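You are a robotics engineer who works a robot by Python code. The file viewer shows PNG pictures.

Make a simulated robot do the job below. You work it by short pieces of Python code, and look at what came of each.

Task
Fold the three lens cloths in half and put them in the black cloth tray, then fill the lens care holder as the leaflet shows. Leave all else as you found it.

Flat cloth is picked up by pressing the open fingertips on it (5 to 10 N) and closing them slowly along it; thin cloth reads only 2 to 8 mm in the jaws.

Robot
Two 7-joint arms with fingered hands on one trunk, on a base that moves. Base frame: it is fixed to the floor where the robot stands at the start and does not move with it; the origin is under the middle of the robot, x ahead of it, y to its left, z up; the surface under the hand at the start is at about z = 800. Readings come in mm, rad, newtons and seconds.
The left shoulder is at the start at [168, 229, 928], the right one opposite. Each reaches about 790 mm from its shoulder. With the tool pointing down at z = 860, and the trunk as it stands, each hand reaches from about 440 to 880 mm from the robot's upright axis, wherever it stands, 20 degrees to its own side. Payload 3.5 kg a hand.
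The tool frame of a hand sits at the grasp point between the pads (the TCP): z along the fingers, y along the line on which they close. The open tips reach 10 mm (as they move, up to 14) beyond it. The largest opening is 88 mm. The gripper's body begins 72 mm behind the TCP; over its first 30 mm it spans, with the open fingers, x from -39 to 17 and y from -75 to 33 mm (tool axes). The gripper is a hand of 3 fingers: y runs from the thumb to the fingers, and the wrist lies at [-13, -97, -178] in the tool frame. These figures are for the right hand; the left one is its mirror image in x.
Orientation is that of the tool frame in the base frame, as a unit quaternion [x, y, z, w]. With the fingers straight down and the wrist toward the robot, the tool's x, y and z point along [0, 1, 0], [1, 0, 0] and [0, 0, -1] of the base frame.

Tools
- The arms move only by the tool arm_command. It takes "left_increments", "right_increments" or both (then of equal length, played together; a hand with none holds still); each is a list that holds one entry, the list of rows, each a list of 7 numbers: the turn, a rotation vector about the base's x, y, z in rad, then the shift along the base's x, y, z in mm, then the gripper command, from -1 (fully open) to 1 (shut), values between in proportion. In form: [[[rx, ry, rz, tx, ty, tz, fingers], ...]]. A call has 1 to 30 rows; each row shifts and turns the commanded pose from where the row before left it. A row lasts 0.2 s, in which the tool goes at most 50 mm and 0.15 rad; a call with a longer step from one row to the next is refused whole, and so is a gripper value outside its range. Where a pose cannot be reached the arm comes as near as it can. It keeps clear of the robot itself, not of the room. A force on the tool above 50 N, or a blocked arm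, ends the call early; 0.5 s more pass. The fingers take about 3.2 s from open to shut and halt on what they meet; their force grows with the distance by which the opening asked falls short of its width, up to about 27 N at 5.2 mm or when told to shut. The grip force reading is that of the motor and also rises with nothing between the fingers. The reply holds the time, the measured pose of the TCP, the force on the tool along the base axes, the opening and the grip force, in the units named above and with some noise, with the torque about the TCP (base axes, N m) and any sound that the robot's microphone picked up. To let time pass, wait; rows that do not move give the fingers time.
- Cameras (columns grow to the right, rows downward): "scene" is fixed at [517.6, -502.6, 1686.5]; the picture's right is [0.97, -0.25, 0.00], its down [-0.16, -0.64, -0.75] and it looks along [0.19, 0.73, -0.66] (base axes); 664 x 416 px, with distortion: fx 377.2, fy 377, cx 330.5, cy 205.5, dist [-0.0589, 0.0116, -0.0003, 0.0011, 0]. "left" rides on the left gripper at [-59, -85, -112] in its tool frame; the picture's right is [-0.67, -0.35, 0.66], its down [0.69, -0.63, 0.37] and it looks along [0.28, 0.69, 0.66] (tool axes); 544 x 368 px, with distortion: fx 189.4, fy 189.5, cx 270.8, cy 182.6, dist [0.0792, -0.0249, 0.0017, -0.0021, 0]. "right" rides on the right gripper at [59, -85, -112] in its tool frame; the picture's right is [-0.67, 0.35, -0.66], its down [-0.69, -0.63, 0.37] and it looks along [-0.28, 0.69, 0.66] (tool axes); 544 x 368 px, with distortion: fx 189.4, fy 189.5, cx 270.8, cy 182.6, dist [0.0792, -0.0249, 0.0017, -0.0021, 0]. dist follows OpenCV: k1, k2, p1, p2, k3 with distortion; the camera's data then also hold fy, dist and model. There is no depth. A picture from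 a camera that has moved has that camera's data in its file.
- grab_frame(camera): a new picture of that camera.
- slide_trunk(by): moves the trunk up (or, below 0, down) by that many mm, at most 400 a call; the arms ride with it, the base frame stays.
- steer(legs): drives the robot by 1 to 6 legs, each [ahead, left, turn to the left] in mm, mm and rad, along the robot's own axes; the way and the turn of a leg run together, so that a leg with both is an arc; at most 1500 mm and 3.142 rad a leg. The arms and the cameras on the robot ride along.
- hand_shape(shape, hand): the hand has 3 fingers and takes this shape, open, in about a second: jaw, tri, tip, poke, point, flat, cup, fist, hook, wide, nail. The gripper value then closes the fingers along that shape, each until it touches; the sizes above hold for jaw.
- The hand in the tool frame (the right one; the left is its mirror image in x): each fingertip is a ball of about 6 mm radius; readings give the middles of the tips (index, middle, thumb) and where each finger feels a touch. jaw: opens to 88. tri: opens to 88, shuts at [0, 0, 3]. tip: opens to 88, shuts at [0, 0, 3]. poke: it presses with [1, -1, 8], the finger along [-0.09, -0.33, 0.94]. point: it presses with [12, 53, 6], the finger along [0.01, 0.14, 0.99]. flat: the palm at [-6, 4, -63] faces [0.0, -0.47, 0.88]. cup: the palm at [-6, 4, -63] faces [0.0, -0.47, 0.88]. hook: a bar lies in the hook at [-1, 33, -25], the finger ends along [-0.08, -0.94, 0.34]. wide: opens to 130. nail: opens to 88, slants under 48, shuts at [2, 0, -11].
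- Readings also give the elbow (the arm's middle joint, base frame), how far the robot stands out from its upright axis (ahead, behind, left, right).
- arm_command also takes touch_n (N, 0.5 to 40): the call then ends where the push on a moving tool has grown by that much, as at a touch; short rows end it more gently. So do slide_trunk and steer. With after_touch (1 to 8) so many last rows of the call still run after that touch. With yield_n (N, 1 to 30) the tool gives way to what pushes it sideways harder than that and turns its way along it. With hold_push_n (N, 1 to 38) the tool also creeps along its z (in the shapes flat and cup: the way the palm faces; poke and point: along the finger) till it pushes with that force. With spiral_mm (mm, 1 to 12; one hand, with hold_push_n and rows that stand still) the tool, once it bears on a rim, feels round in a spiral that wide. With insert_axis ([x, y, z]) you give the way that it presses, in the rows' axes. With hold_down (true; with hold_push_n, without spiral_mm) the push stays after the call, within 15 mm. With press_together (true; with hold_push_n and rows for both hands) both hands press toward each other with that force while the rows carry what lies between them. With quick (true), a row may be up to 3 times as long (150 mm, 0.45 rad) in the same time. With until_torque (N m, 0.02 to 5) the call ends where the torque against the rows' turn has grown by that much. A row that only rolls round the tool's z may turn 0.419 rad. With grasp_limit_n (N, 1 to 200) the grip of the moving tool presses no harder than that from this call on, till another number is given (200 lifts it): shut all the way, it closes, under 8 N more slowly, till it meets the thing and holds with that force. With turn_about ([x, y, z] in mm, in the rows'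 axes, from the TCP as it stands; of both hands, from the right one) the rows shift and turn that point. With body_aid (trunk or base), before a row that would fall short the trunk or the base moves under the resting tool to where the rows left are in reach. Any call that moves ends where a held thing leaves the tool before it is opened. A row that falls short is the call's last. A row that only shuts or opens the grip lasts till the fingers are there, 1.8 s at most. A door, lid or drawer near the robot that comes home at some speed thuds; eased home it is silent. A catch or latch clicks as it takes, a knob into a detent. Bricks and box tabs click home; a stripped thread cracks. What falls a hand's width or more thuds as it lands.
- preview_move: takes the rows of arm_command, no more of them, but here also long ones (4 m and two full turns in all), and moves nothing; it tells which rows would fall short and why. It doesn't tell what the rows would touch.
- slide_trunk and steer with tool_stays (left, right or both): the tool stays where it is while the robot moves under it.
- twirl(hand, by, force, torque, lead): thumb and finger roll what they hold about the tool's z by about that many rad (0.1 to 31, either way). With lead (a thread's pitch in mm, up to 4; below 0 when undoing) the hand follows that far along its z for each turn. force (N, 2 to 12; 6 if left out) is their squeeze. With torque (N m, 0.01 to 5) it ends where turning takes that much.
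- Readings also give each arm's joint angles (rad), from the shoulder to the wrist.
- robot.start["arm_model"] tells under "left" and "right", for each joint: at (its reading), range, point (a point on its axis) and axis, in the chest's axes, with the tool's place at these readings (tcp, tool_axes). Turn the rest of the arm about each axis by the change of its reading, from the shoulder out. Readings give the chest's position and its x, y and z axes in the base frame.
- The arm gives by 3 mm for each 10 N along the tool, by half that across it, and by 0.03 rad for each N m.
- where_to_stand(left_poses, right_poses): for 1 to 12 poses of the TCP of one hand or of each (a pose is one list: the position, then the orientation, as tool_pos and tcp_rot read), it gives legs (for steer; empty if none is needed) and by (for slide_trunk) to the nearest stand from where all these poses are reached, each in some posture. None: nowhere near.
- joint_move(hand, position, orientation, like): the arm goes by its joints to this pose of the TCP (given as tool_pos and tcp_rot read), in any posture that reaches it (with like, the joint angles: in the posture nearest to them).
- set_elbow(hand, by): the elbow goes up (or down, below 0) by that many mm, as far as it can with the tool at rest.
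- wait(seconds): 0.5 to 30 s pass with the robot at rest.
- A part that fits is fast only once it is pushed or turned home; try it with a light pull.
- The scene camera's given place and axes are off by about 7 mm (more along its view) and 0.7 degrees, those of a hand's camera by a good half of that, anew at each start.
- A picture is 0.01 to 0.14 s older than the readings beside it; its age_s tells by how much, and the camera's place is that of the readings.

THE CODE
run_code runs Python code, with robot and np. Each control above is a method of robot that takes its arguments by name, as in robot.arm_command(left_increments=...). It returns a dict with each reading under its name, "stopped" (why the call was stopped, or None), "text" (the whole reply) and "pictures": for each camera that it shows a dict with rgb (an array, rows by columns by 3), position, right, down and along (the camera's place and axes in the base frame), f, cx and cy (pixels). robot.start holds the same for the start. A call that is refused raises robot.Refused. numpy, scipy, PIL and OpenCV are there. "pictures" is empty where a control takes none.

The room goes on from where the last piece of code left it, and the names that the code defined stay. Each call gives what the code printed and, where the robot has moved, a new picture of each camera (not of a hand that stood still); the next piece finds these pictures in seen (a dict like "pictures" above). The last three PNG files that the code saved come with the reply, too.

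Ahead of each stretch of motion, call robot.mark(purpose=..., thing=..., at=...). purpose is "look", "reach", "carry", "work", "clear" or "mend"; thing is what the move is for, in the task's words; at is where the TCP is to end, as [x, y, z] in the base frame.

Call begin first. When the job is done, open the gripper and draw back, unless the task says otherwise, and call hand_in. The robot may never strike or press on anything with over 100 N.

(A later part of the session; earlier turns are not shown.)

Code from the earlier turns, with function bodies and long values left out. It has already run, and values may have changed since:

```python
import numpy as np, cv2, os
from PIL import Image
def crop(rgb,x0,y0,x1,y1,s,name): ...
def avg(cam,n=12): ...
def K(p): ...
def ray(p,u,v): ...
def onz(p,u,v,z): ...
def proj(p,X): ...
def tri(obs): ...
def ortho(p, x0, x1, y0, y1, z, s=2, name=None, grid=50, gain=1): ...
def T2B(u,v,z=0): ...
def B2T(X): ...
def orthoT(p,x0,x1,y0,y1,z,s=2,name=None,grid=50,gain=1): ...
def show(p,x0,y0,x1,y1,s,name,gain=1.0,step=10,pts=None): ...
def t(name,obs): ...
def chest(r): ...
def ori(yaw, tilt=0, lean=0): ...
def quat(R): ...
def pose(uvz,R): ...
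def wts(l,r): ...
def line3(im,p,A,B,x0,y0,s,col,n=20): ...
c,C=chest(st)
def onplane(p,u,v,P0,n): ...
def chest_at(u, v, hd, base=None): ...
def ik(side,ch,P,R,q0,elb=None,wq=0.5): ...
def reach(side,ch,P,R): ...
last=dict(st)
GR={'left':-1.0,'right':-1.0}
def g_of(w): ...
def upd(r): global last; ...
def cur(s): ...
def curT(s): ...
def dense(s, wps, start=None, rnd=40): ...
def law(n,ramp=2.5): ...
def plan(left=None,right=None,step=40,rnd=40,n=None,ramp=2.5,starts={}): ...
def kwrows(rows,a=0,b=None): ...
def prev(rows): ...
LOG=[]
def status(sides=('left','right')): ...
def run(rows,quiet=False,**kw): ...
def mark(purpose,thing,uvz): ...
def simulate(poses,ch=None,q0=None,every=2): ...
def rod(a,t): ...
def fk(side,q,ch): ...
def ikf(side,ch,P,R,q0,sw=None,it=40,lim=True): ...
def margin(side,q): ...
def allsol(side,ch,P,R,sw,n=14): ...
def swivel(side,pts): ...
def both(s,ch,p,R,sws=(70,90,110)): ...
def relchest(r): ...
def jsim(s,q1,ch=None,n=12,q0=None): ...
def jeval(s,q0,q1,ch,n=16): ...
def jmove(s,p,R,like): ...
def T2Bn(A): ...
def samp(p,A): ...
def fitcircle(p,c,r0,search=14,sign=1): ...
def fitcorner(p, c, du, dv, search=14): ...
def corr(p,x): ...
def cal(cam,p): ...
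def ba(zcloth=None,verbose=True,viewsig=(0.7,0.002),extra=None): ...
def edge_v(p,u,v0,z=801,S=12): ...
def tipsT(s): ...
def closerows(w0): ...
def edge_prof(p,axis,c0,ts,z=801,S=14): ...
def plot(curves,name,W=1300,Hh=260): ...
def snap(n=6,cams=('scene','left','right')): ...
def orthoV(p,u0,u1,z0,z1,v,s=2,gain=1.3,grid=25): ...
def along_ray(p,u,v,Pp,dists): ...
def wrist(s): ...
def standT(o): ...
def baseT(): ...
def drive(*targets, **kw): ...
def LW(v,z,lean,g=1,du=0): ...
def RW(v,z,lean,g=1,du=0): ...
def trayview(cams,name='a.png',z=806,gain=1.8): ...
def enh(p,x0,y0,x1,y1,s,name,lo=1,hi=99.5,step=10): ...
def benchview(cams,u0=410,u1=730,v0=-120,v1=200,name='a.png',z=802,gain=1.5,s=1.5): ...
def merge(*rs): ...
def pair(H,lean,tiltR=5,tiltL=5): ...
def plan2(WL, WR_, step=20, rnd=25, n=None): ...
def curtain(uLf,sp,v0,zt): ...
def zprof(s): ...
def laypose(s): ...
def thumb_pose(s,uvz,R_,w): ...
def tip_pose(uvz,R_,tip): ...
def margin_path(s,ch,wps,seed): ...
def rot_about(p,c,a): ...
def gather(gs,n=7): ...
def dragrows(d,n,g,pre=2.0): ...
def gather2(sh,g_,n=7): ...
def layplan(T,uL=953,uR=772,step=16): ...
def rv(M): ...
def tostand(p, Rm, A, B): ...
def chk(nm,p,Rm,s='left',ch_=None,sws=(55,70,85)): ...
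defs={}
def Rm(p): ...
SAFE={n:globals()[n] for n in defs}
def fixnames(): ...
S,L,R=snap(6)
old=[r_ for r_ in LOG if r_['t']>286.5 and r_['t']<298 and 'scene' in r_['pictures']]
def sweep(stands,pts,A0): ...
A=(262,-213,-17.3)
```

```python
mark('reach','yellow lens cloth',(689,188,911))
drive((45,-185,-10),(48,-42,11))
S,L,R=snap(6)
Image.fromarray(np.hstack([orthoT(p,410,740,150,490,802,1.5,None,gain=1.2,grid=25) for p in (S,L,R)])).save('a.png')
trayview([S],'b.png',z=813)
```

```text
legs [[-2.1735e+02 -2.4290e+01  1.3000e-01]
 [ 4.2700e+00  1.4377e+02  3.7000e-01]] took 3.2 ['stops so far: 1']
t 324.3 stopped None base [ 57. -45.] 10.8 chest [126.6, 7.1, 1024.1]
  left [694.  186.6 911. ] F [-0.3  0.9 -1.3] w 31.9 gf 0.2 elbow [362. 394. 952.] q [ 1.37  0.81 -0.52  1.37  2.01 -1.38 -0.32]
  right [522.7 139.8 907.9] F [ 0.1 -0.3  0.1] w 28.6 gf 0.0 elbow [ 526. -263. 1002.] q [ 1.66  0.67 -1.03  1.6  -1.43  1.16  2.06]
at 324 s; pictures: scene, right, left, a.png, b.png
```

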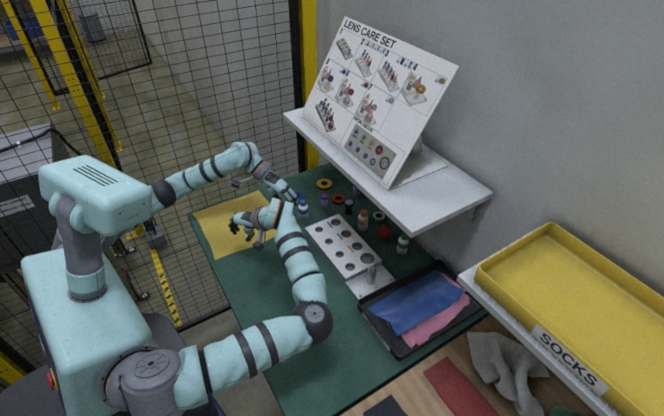

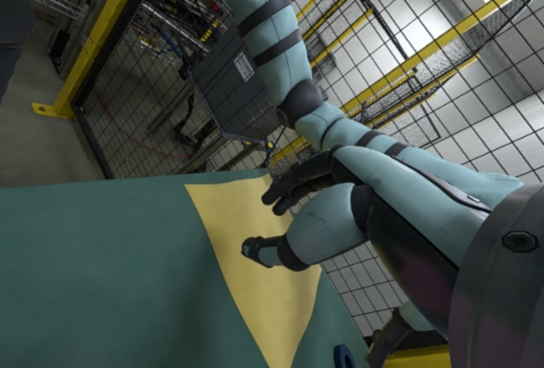

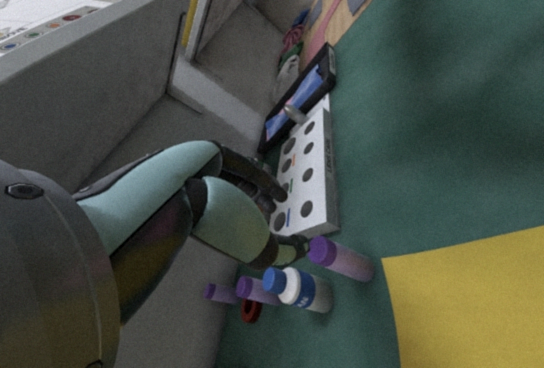

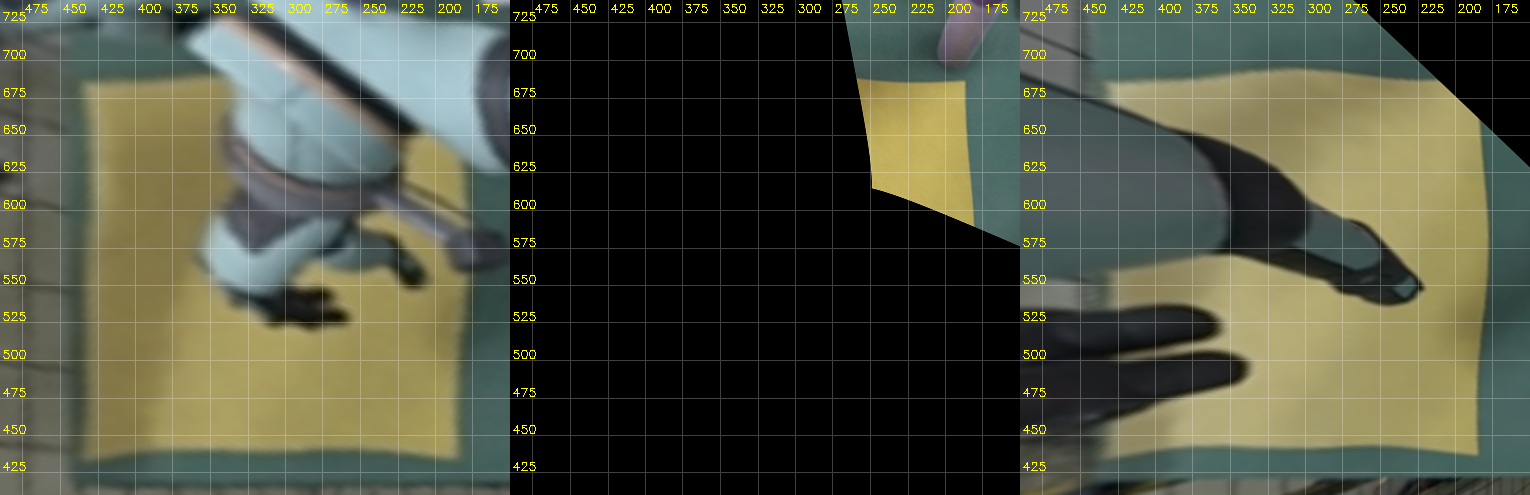

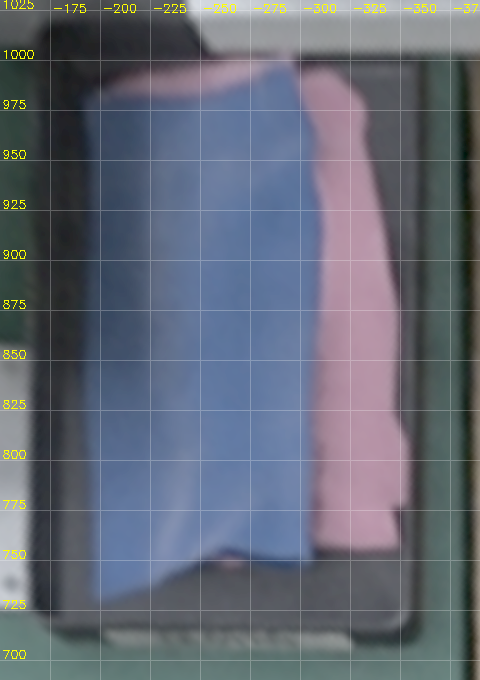

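```python
yL0,yS0,yR0=L,S,R
for uu in (471,661): print(uu,[round(edge_v(p,uu,v0),1) for p in (S,R) for v0 in (435,187)], round(edge_v(L,uu,187),1))
g=g_of(66); g1=g_of(50)
WL=[((676,245,900),ori(-73,6,8),g1),((661,308,850),ori(-90,3,0.2),g),((661,310,816),ori(-90,3,0.2),g)]
WR_=[((496,225,890),ori(108,3,9),g1),((471,309,848),ori(96,2,0.2),g),((471,311,816),ori(96,2,0.2),g)]
rows,poses=plan2(WL,WR_,step=26,rnd=20)
o=prev(rows); simulate(poses,every=2)
```

```text
471 [np.float64(433.3), np.float64(187.2), np.float64(443.8), np.float64(186.8)] nan
661 [np.float64(432.3), np.float64(175.9), np.float64(423.9), nan] 186.0
preview: 11 rows every row is in reach
left fingertips at the last pose, as now bent (base frame): [[541.0, 470.0, 813.0], [554.0, 474.0, 813.0], [533.0, 512.0, 814.0]]
right fingertips at the last pose, as now bent (base frame): [[345.0, 453.0, 813.0], [358.0, 459.0, 813.0], [367.0, 415.0, 813.0]]
left 0 tcp [692. 192. 910.] err 0.0 elb [364. 394. 952.] wr [ 621.  315. 1055.] [ 1.38  0.81 -0.53  1.32  2.04 -1.41 -0.35]
left 2 tcp [684. 219. 905.] err 0.0 elb [365. 396. 962.] wr [ 629.  338. 1059.] [ 1.4   0.83 -0.53  1.23  2.16 -1.56 -0.42]
left 4 tcp [675. 250. 895.] err 0.0 elb [367. 397. 972.] wr [ 639.  363. 1060.] [ 1.44  0.84 -0.56  1.12  2.28 -1.74 -0.51]
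left 6 tcp [667. 282. 871.] err 0.0 elb [374. 389. 976.] wr [ 653.  388. 1043.] [ 1.47  0.82 -0.58  0.95  2.38 -1.94 -0.64]
left 8 tcp [661. 308. 841.] err 0.0 elb [382. 378. 976.] wr [ 665.  405. 1019.] [ 1.49  0.78 -0.61  0.78  2.42 -2.09 -0.78]
left 10 tcp [661. 310. 816.] err 0.0 elb [380. 377. 964.] wr [664. 408. 994.] [ 1.45  0.76 -0.6   0.77  2.37 -2.05 -0.84]
right 0 tcp [520. 147. 906.] err 0.0 elb [ 526. -253. 1002.] wr [ 590.   23. 1051.] [ 1.67  0.64 -1.04  1.57 -1.45  1.15  2.08]
right 2 tcp [508. 187. 898.] err 0.0 elb [ 526. -217. 1012.] wr [ 564.   65. 1051.] [ 1.75  0.54 -1.11  1.53 -1.57  1.08  2.3 ]
right 4 tcp [494. 232. 886.] err 0.0 elb [ 517. -169. 1025.] wr [ 534.  117. 1049.] [ 1.83  0.4  -1.19  1.44 -1.7   1.04  2.53]
right 6 tcp [481. 274. 865.] err 0.0 elb [ 498. -119. 1030.] wr [ 508.  169. 1037.] [ 1.9   0.24 -1.26  1.29 -1.79  1.03  2.7 ]
right 8 tcp [471. 309. 839.] err 0.0 elb [ 473.  -74. 1027.] wr [ 488.  212. 1017.] [ 1.94  0.07 -1.31  1.1  -1.84  1.04  2.79]
right 10 tcp [471. 311. 816.] err 0.0 elb [ 470.  -72. 1013.] wr [488. 215. 994.] [ 1.9   0.05 -1.33  1.08 -1.85  1.    2.79]
at 324 s; pictures: scene
```

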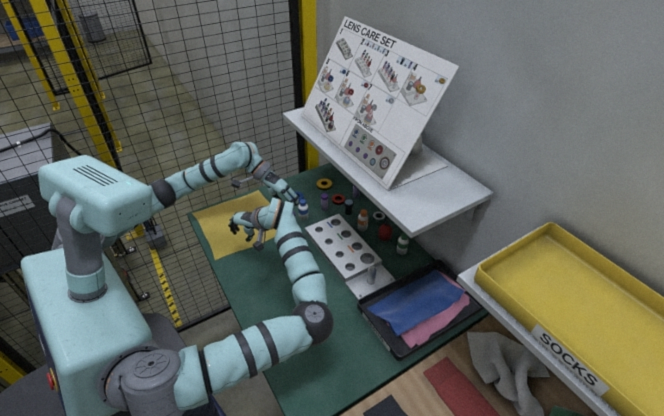

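```python
mark('reach','yellow lens cloth',(661,310,816))
r=run(rows)
for s in ('left','right'): print(s,np.round(tipsT(s),1))
S,L,R=snap(4)
Image.fromarray(np.hstack([orthoT(p,410,740,150,490,802,1.5,None,gain=1.2,grid=25) for p in (S,L,R)])).save('a.png')
```

```text
>> left joints allow a turn about the tool's z of: [0.349, -2.269] | right joints allow a turn about the tool's z of: [0.0, -0.349] | stops so far: 1
t 327.6 stopped None base [ 57. -45.] 10.8 chest [126.7, 6.9, 1024.1]
  left [661.1 308.3 816.5] F [1.2 2.2 0.3] w 64.4 gf 0.0 elbow [375. 382. 964.] q [ 1.44  0.78 -0.6   0.83  2.38 -2.04 -0.81]
  right [471.6 310.2 816.1] F [-0.6  0.5 -0.2] w 66.0 gf 0.1 elbow [ 471.  -74. 1019.] q [ 1.92  0.06 -1.35  1.11 -1.85  0.99  2.83]
left [[656.1 269.5 813.2]
 [671.2 269.5 813.4]
 [661.1 347.5 814.3]]
right [[462.6 348.4 813.4]
 [476.7 349.6 812.1]
 [476.1 269.6 813. ]]
at 328 s; pictures: scene, right, left, a.png
```

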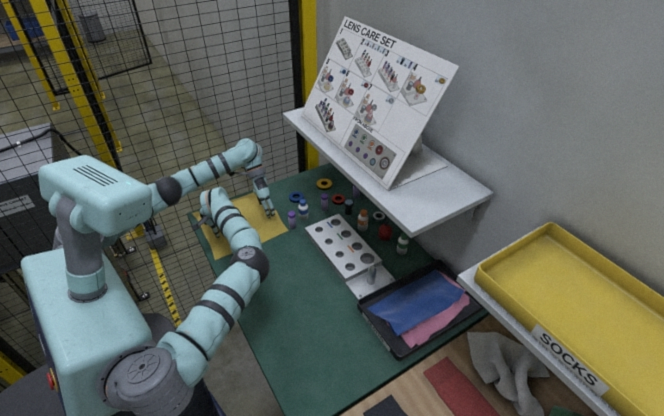

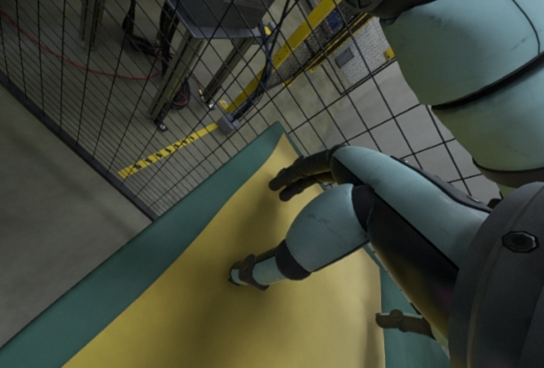

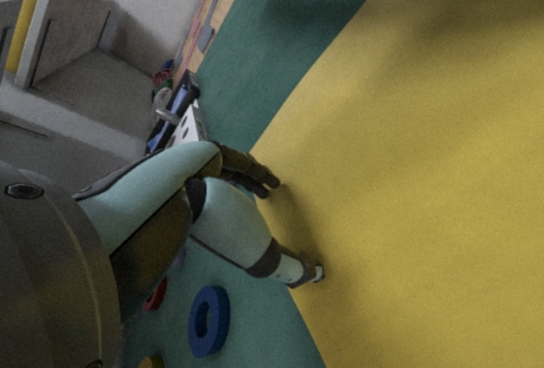

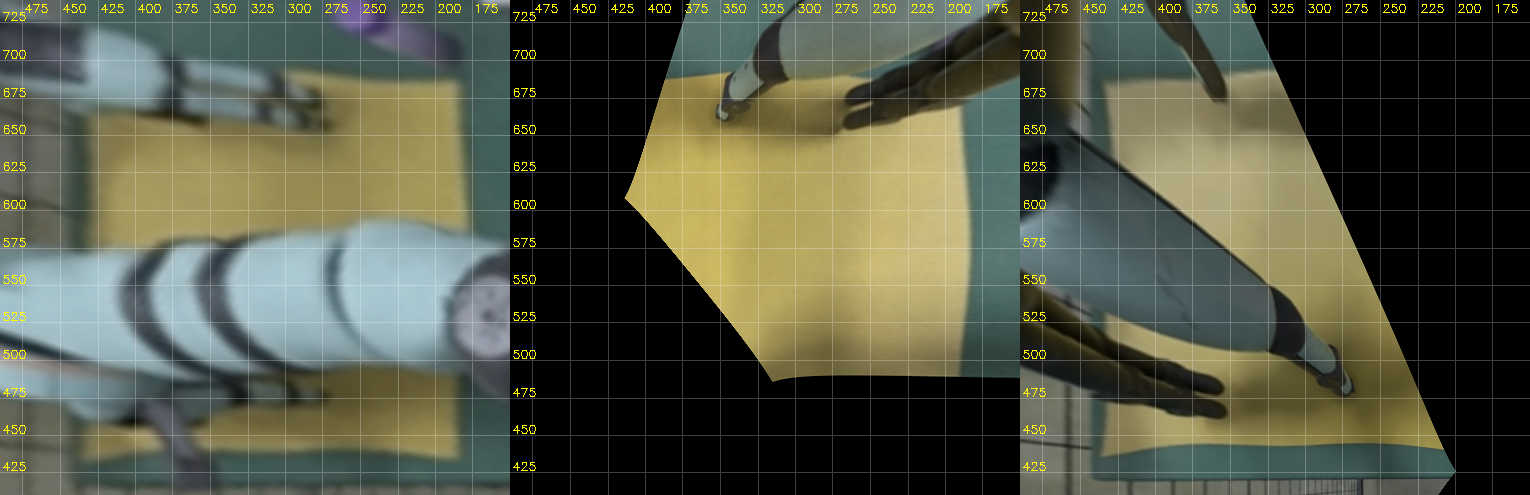

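```python
yL1=L
mark('work','yellow lens cloth',(661,310,810))
r=gather2({'left':(0,2,-6),'right':(0,1,-5.5)},GR['left'])
for s in ('left','right'): print(s,np.round(tipsT(s),1))
S,L,R=snap(4)
Image.fromarray(np.hstack([orthoT(p,410,740,150,490,802,1.5,None,gain=1.2,grid=25) for p in (S,L,R)])).save('a.png')
```

```text
>> left joints allow a turn about the tool's z of: [0.175, -2.094] | right joints allow a turn about the tool's z of: [0.0, -0.349] | stops so far: 1
t 332.9 stopped None base [ 57. -45.] 10.8 chest [124.9, 5.5, 1024.4]
  left [660.3 310.3 809.8] F [-2.5  1.9  7.7] w 1.2 gf 27.0 elbow [377. 379. 961.] q [ 1.43  0.77 -0.6   0.8   2.36 -2.04 -0.84]
  right [472.1 311.6 811.2] F [4.8 4.5 9.8] w 7.0 gf 27.2 elbow [ 470.  -73. 1015.] q [ 1.91  0.05 -1.35  1.09 -1.85  0.97  2.81]
left [[655.6 305.  807.6]
 [670.  313.8 807.4]
 [659.4 314.  810.5]]
right [[469.4 322.  809.2]
 [481.2 315.  808.4]
 [469.1 312.1 813.3]]
at 334 s; pictures: scene, right, left, a.png
```

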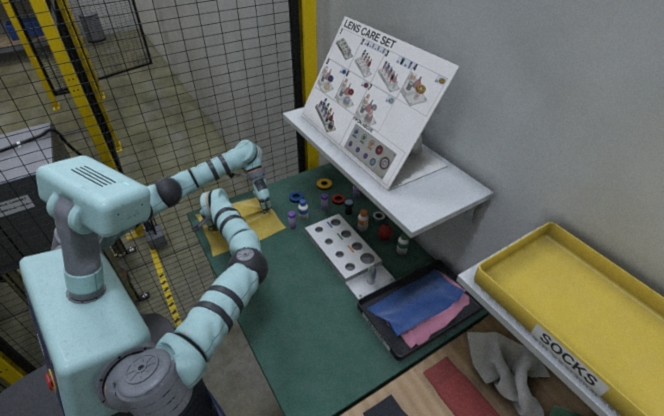

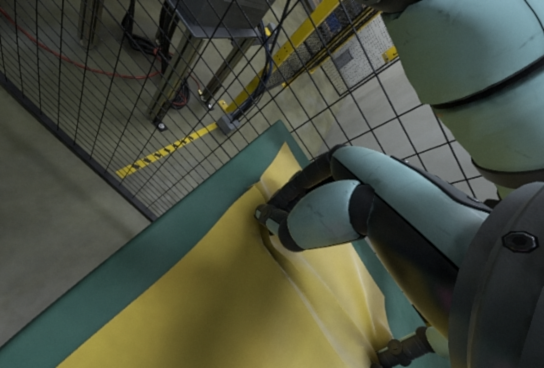

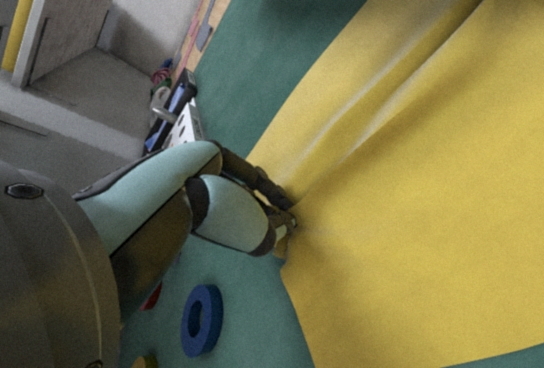

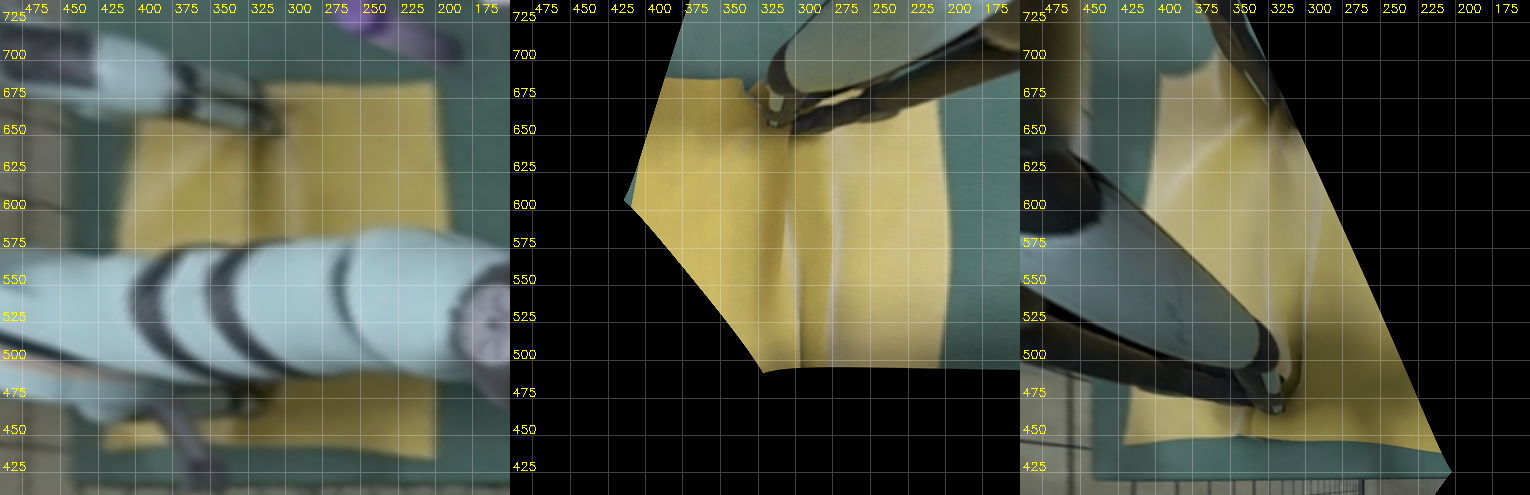

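```python
def pairwp(u,v,z,phi,lean,sp=185,tl=3,yr=0):
    c_,s_=np.cos(np.radians(phi)),np.sin(np.radians(phi))
    return ((u,v,z),ori(-90+phi,tl,lean),1.0),((u-sp*c_,v-sp*s_,z),ori(90+phi+yr,3,lean),1.0)
W=[pairwp(648,300,868,0,0,187,3,11),pairwp(632,252,932,4,4,186,4,12),pairwp(633,168,955,13,16,185,6,7),pairwp(688,108,957,28,32,185,10,0)]
rows,poses=plan2([w[0] for w in W],[w[1] for w in W],step=20,rnd=25)
o=prev(rows); simulate(poses,every=2)
A=(57,-45,10.8); c_,s_=np.cos(np.radians(28)),np.sin(np.radians(28))
pts=[(688+32*c_,108+32*s_,0),W[-1][0][0],W[-1][1][0]]
sweep([(75,-150,-7),(262,-224,-17.3)],pts,A)
```

```text
preview: 22 rows every row is in reach
left fingertips at the last pose, as now bent (base frame): [[627.0, 300.0, 953.0], [632.0, 316.0, 950.0], [623.0, 310.0, 951.0]]
right fingertips at the last pose, as now bent (base frame): [[487.0, 181.0, 957.0], [499.0, 183.0, 951.0], [489.0, 172.0, 956.0]]
left 0 tcp [659. 309. 816.] err 0.0 elb [378. 376. 964.] wr [662. 406. 994.] [ 1.45  0.76 -0.6   0.77  2.37 -2.05 -0.84]
left 2 tcp [652. 303. 848.] err 0.0 elb [373. 386. 975.] wr [ 655.  400. 1026.] [ 1.47  0.81 -0.61  0.87  2.43 -2.08 -0.73]
left 4 tcp [645. 290. 881.] err 0.0 elb [368. 395. 986.] wr [ 646.  389. 1058.] [ 1.48  0.86 -0.61  0.98  2.49 -2.08 -0.62]
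left 6 tcp [638. 269. 909.] err 0.0 elb [363. 402. 992.] wr [ 635.  374. 1083.] [ 1.49  0.89 -0.61  1.09  2.51 -2.03 -0.52]
left 8 tcp [633. 246. 932.] err 0.0 elb [361. 405. 995.] wr [ 624.  357. 1101.] [ 1.5   0.9  -0.59  1.19  2.51 -1.96 -0.44]
left 10 tcp [632. 218. 941.] err 0.0 elb [360. 405. 987.] wr [ 615.  340. 1103.] [ 1.47  0.89 -0.55  1.28  2.45 -1.84 -0.4 ]
left 12 tcp [633. 190. 949.] err 0.0 elb [360. 403. 977.] wr [ 606.  321. 1101.] [ 1.44  0.87 -0.52  1.36  2.38 -1.72 -0.36]
left 14 tcp [638. 164. 955.] err 0.0 elb [361. 399. 967.] wr [ 600.  304. 1097.] [ 1.41  0.84 -0.49  1.42  2.29 -1.6  -0.33]
left 16 tcp [654. 145. 956.] err 0.0 elb [364. 390. 953.] wr [ 599.  292. 1085.] [ 1.38  0.79 -0.46  1.44  2.17 -1.46 -0.34]
left 18 tcp [671. 127. 956.] err 0.0 elb [367. 380. 938.] wr [ 600.  278. 1072.] [ 1.35  0.74 -0.44  1.46  2.05 -1.32 -0.35]
left 20 tcp [685. 111. 957.] err 0.0 elb [369. 370. 926.] wr [ 601.  264. 1060.] [ 1.32  0.69 -0.43  1.47  1.94 -1.21 -0.35]
left 21 tcp [688. 108. 957.] err 0.0 elb [370. 368. 924.] wr [ 601.  261. 1057.] [ 1.32  0.68 -0.42  1.47  1.91 -1.19 -0.35]
right 0 tcp [471. 310. 817.] err 0.0 elb [ 468.  -72. 1016.] wr [487. 213. 995.] [ 1.91  0.05 -1.34  1.07 -1.83  0.99  2.78]
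right 2 tcp [465. 304. 849.] err 0.0 elb [ 473.  -79. 1035.] wr [ 484.  208. 1027.] [ 1.96  0.09 -1.31  1.13 -1.8   1.04  2.73]
right 4 tcp [458. 287. 881.] err 0.0 elb [ 483.  -97. 1052.] wr [ 482.  191. 1058.] [ 1.99  0.17 -1.28  1.24 -1.77  1.08  2.72]
right 6 tcp [452. 261. 909.] err 0.0 elb [ 498. -126. 1064.] wr [ 481.  160. 1083.] [ 1.99  0.29 -1.24  1.4  -1.76  1.1   2.73]
right 8 tcp [448. 231. 932.] err 0.0 elb [ 509. -159. 1069.] wr [ 482.  125. 1101.] [ 1.97  0.4  -1.19  1.55 -1.74  1.1   2.73]
right 10 tcp [449. 194. 941.] err 0.0 elb [ 521. -205. 1059.] wr [ 491.   78. 1103.] [ 1.9   0.54 -1.14  1.71 -1.72  1.07  2.72]
right 12 tcp [451. 155. 949.] err 0.0 elb [ 525. -251. 1046.] wr [ 499.   30. 1101.] [ 1.81  0.67 -1.07  1.85 -1.67  1.04  2.68]
right 14 tcp [459. 119. 955.] err 0.0 elb [ 522. -294. 1028.] wr [ 515.  -15. 1096.] [ 1.7   0.79 -0.99  1.93 -1.58  1.03  2.56]
right 16 tcp [480.  86. 956.] err 0.0 elb [ 514. -329. 1003.] wr [ 547.  -55. 1085.] [ 1.57  0.87 -0.88  1.92 -1.44  1.06  2.32]
right 18 tcp [502.  54. 956.] err 0.0 elb [ 503. -355.  981.] wr [ 581.  -94. 1071.] [ 1.45  0.92 -0.78  1.87 -1.3   1.15  2.07]
right 20 tcp [521.  26. 957.] err 0.0 elb [ 494. -372.  967.] wr [ 609. -125. 1059.] [ 1.36  0.95 -0.71  1.8  -1.2   1.25  1.86]
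right 21 tcp [525.  21. 957.] err 0.0 elb [ 492. -375.  965.] wr [ 614. -131. 1057.] [ 1.35  0.95 -0.7   1.79 -1.18  1.27  1.83]
[ 63. -65.   7.] [[732, 61], [702, 48], [534, -28]]
[ 68. -86.   4.] [[743, -1], [713, -13], [540, -79]]
[  72. -107.    0.] [[751, -64], [720, -74], [544, -129]]
[  74. -129.   -3.] [[754, -128], [723, -136], [544, -180]]
[  75. -150.   -7.] [[754, -192], [723, -197], [540, -230]]
[ 113. -162.   -9.] [[791, -228], [759, -233], [576, -259]]
[ 151. -176.  -11.] [[826, -266], [794, -269], [610, -289]]
[ 189. -190.  -13.] [[859, -305], [828, -307], [643, -320]]
[ 226. -207.  -15.] [[892, -345], [860, -346], [675, -352]]
[ 262. -224.  -17.] [[923, -386], [891, -386], [706, -386]]
at 334 s; pictures: scene
```

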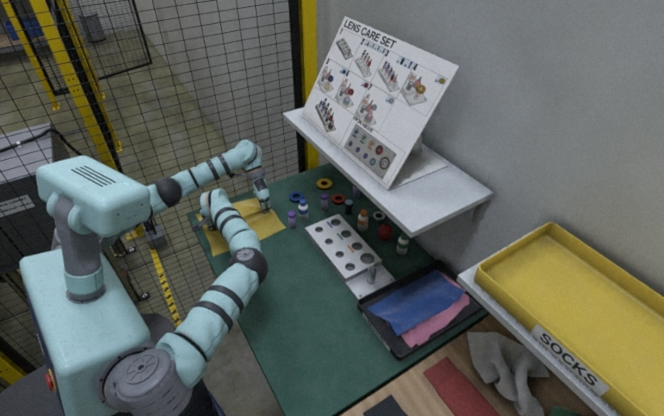

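```python
mark('work','yellow lens cloth',W[-1][0][0])
r=run(rows)
S,L,R=snap(4)
show(S,200,170,360,330,5,'a.png',1.4)
Image.fromarray(np.clip(np.hstack([L['rgb'],R['rgb']])*1.3,0,255).astype(np.uint8)).resize((1632,552)).save('b.png')
sweep([(25,-215,-17.3),(262,-224,-17.3)],pts,A)
```

```text
>> left joints allow a turn about the tool's z of: [0.524, -1.92] | right joints allow a turn about the tool's z of: [0.175, -0.349] | stops so far: 1 | stopped in row 4 (right hand): the held thing left the tool; the commanded pose is now the measured one
STOPPED stopped in row 4 (right hand): the held thing left the tool; the commanded pose is now the measured one
t 335.0 stopped stopped in row 4 (right hand): the held thing left the tool; the commanded pose is now the measured one base [ 57. -45.] 10.8 chest [126.8, 7.1, 1024.1]
  left [650.2 299.2 857.6] F [ 1.1  1.1 -1.5] w 0.0 gf 27.2 elbow [368. 395. 977.] q [ 1.46  0.85 -0.6   0.97  2.46 -2.08 -0.66]
  right [461.5 298.6 858. ] F [-0.8 -0.3 -0.8] w 0.1 gf 12.8 elbow [ 479.  -86. 1044.] q [ 1.98  0.13 -1.31  1.2  -1.8   1.06  2.75]
[ 57. -80.   5.] [[730, 23], [700, 11], [529, -60]]
[  54. -115.   -0.] [[734, -78], [703, -88], [526, -141]]
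[  48. -149.   -6.] [[727, -179], [696, -186], [515, -221]]
[  38. -183.  -12.] [[711, -279], [680, -282], [495, -300]]
[  25. -215.  -17.] [[686, -377], [654, -377], [469, -377]]
[  72. -217.  -17.] [[733, -379], [701, -379], [516, -379]]
[ 120. -219.  -17.] [[780, -381], [748, -381], [563, -381]]
[ 167. -220.  -17.] [[828, -383], [796, -383], [611, -382]]
[ 215. -222.  -17.] [[875, -384], [843, -384], [658, -384]]
[ 262. -224.  -17.] [[923, -386], [891, -386], [706, -386]]
at 335 s; pictures: scene, right, left, a.png, b.png
```

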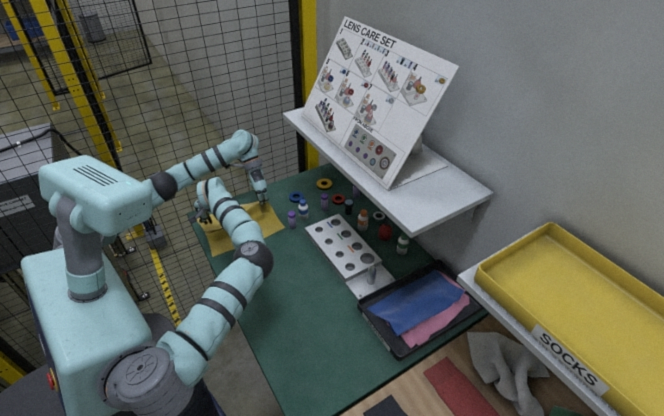

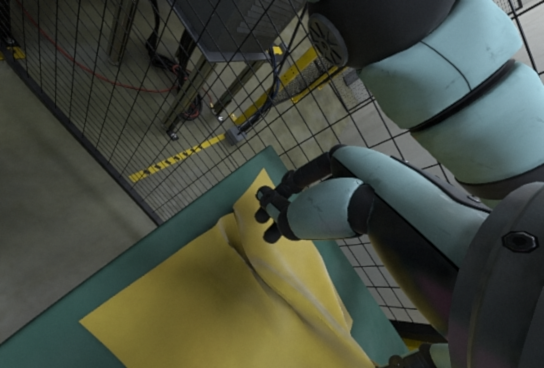

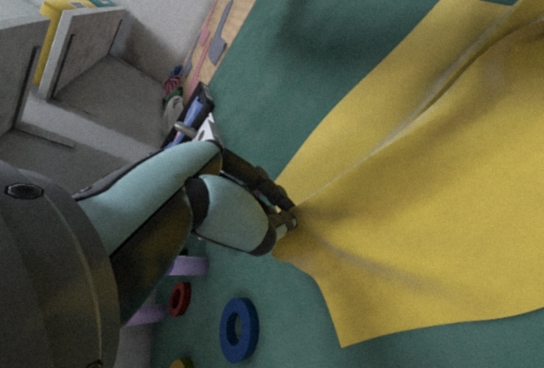

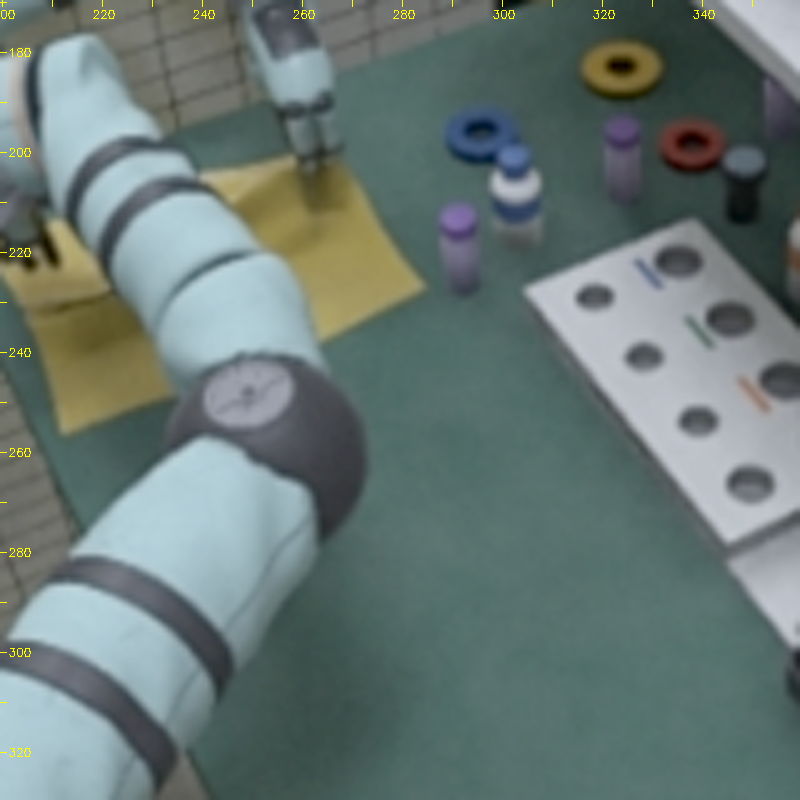

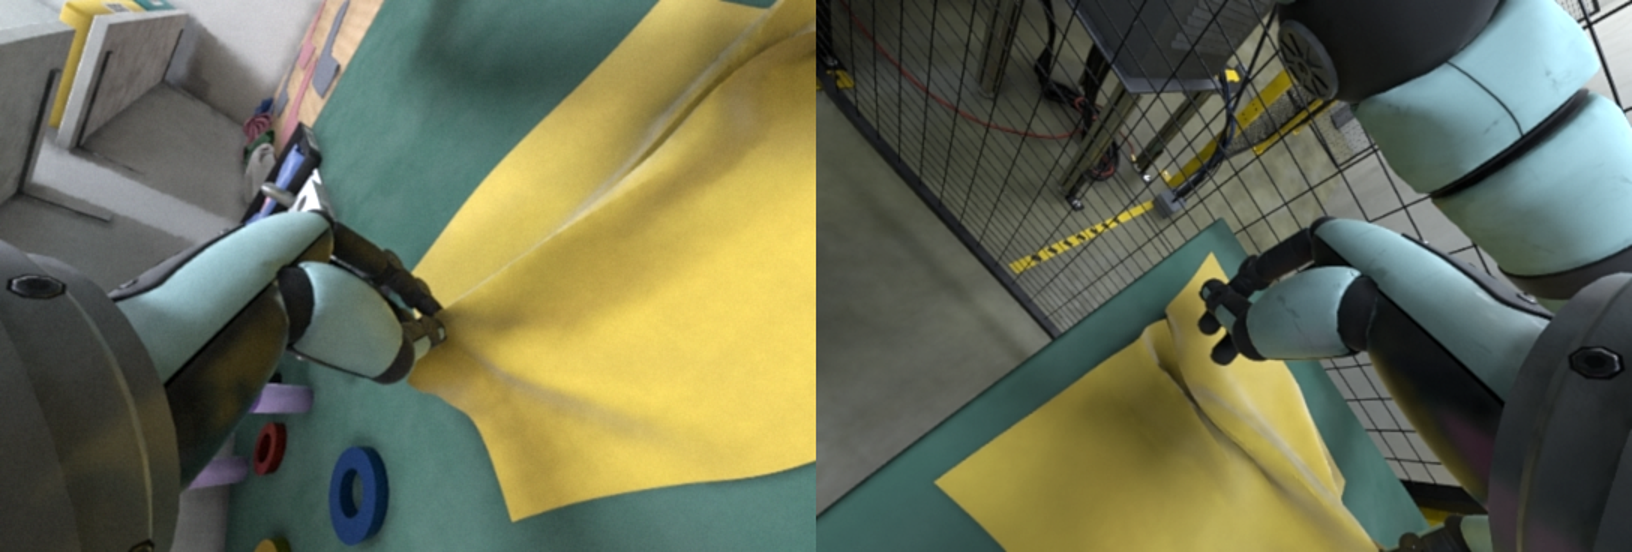

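```python
yL2=L
S,L,R=snap(6)
Image.fromarray(np.hstack([orthoT(p,400,640,170,460,802,2,None,gain=1.2,grid=25) for p in (S,L,R)])).save('a.png')
show(R,170,150,330,310,6,'b.png',1.4)
show(L,380,0,544,150,6,'c.png',1.2)
print(np.round(tipsT('right'),1))
```

```text
[[457.  297.9 858.9]
 [470.6 292.6 861.5]
 [444.7 308.9 864. ]]
at 335 s; pictures: a.png, b.png, c.png
```

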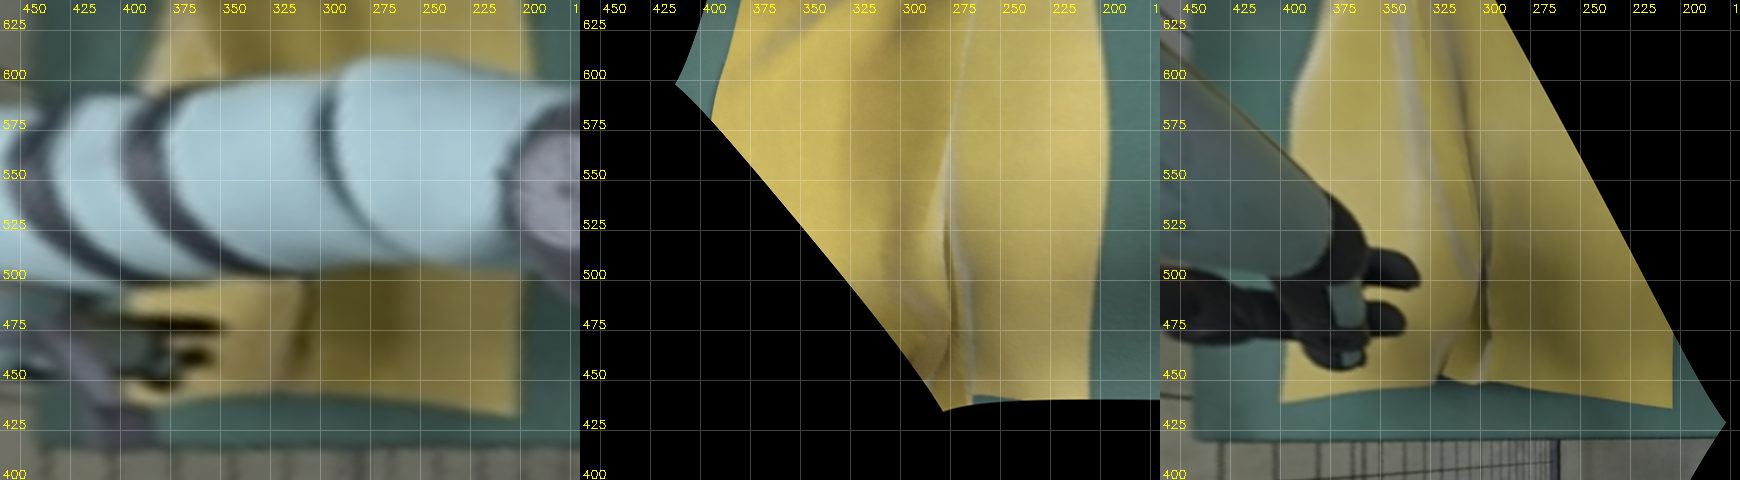

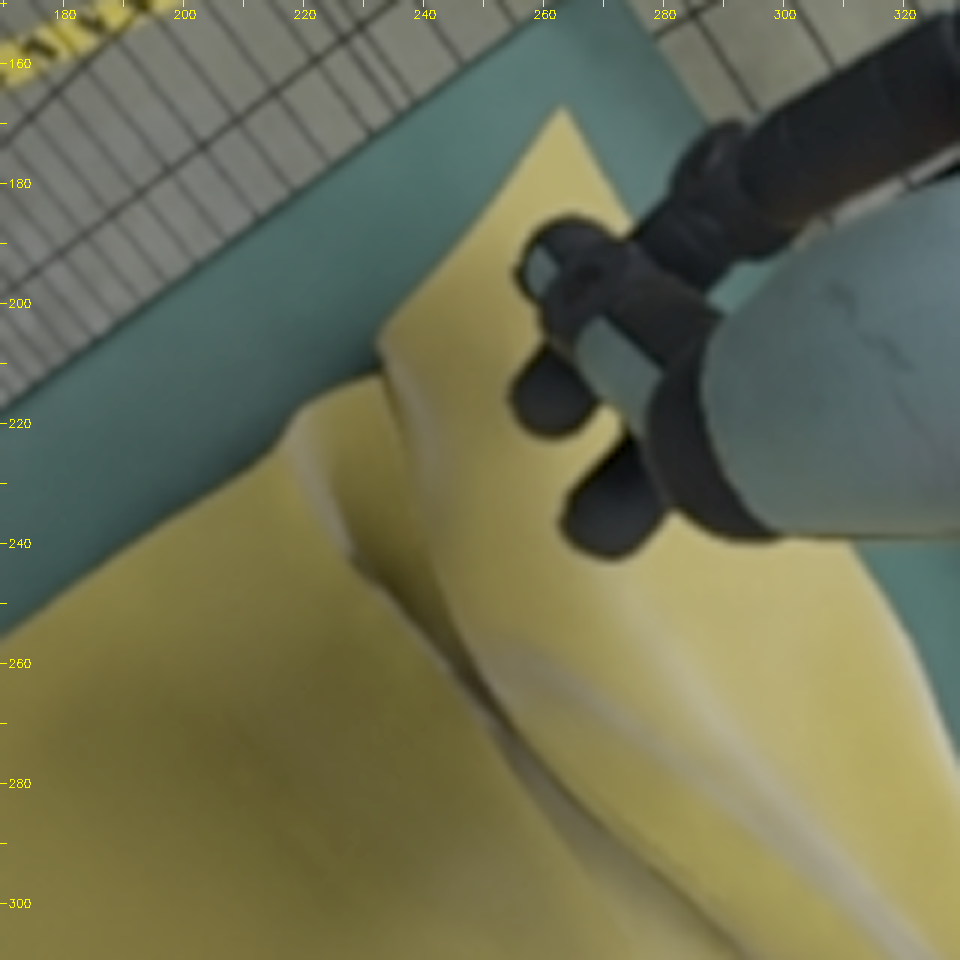

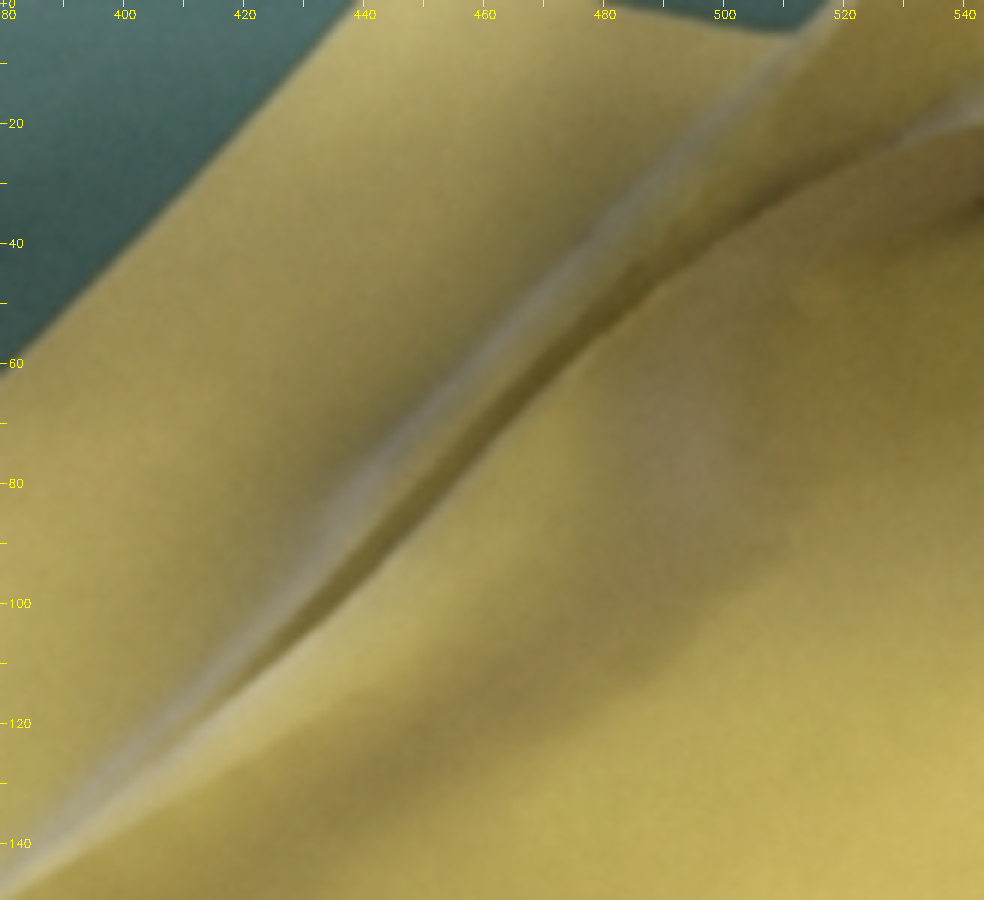

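```python
g=g_of(48)
mark('mend','yellow lens cloth',(474,301,815))
GR['right']=g
rows,poses=plan(right=[((472,301,850),ori(99,2,0.7),g),((474,301,816),ori(99,2,0.7),g)],n=11,rnd=8)
o=prev(rows)
if 'every row' in o['text']:
    r=run(rows); print(np.round(tipsT('right'),1))
    S,L,R=snap(4)
    Image.fromarray(np.hstack([orthoT(p,400,640,170,460,802,2,None,gain=1.2,grid=25) for p in (L,R)])).save('a.png')
    show(R,170,120,370,320,4,'b.png',1.4)
```

```text
preview: 11 rows every row is in reach
right fingertips at the last pose, as now bent (base frame): [[359.0, 425.0, 817.0], [374.0, 423.0, 820.0], [345.0, 432.0, 823.0]]
   >> right joints allow a turn about the tool's z of: [0.175, -0.349] | stops so far: 1
t 338.0 stopped None base [ 57. -45.] 10.8 chest [126.7, 6.9, 1024.2]
  right [473.7 300.4 816.6] F [-1.1  0.1  0. ] w 48.2 gf 0.0 elbow [ 477.  -85. 1016.] q [ 1.9   0.1  -1.34  1.14 -1.82  1.    2.74]
[[464.9 329.8 814.3]
 [478.  332.3 814.4]
 [478.6 270.2 812.5]]
at 338 s; pictures: scene, right, a.png, b.png
```

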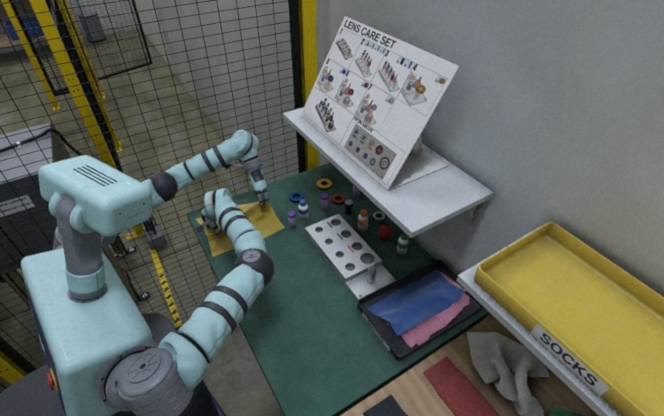

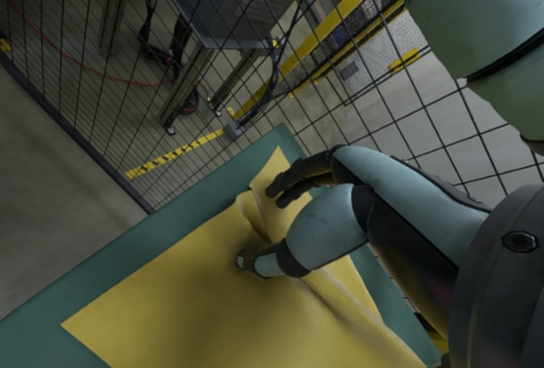

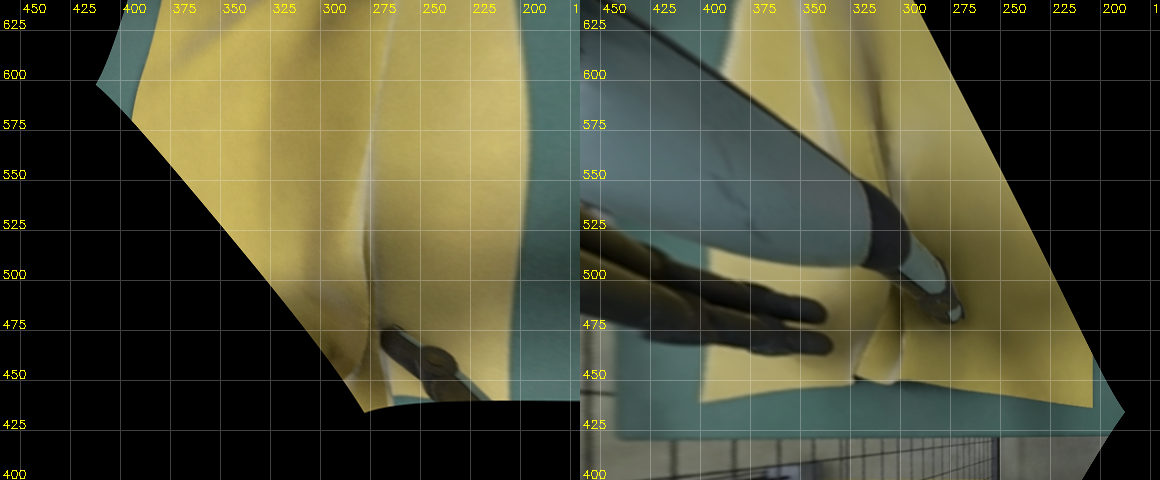

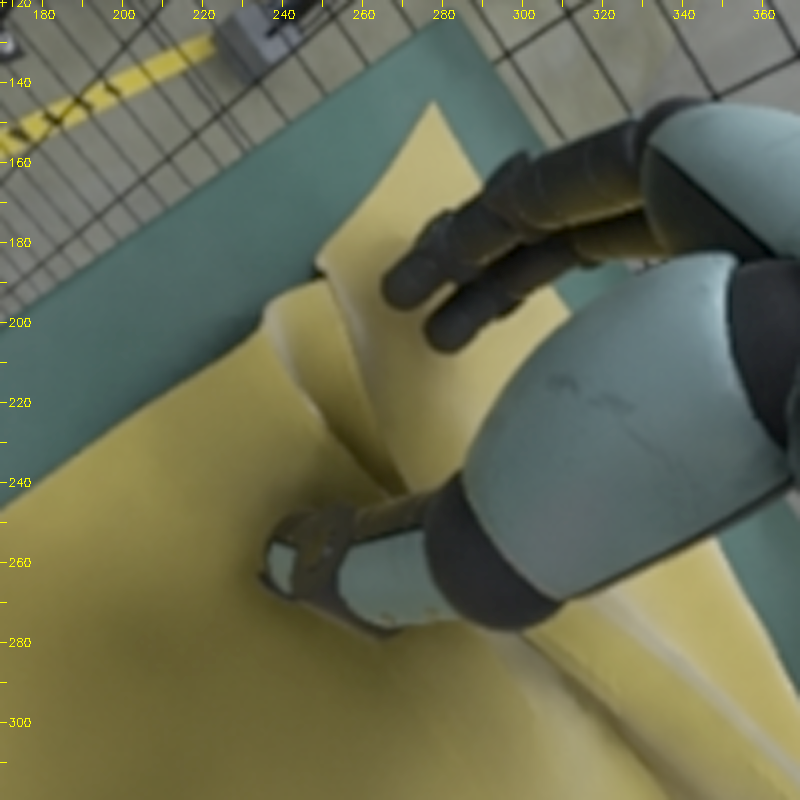

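```python
mark('mend','yellow lens cloth',(474,301,810))
r=gather2({'right':(1,1,-6)},GR['right'],n=8)
print(np.round(tipsT('right'),1))
S,L,R=snap(4)
Image.fromarray(np.hstack([orthoT(p,400,640,170,460,802,2,None,gain=1.2,grid=25) for p in (L,R)])).save('a.png')
show(R,170,120,370,320,4,'b.png',1.4)
```

```text
>> right joints allow a turn about the tool's z of: [0.175, -0.349] | stops so far: 1
t 341.5 stopped None base [ 57. -45.] 10.8 chest [126.2, 6.3, 1024.3]
  right [475.1 301.9 808.1] F [1.4 2.7 9.6] w 4.6 gf 27.2 elbow [ 476.  -83. 1010.] q [ 1.88  0.08 -1.34  1.12 -1.82  0.98  2.73]
[[465.3 305.2 806. ]
 [485.7 298.7 806.2]
 [471.9 294.8 808.7]]
at 342 s; pictures: scene, right, a.png, b.png
```

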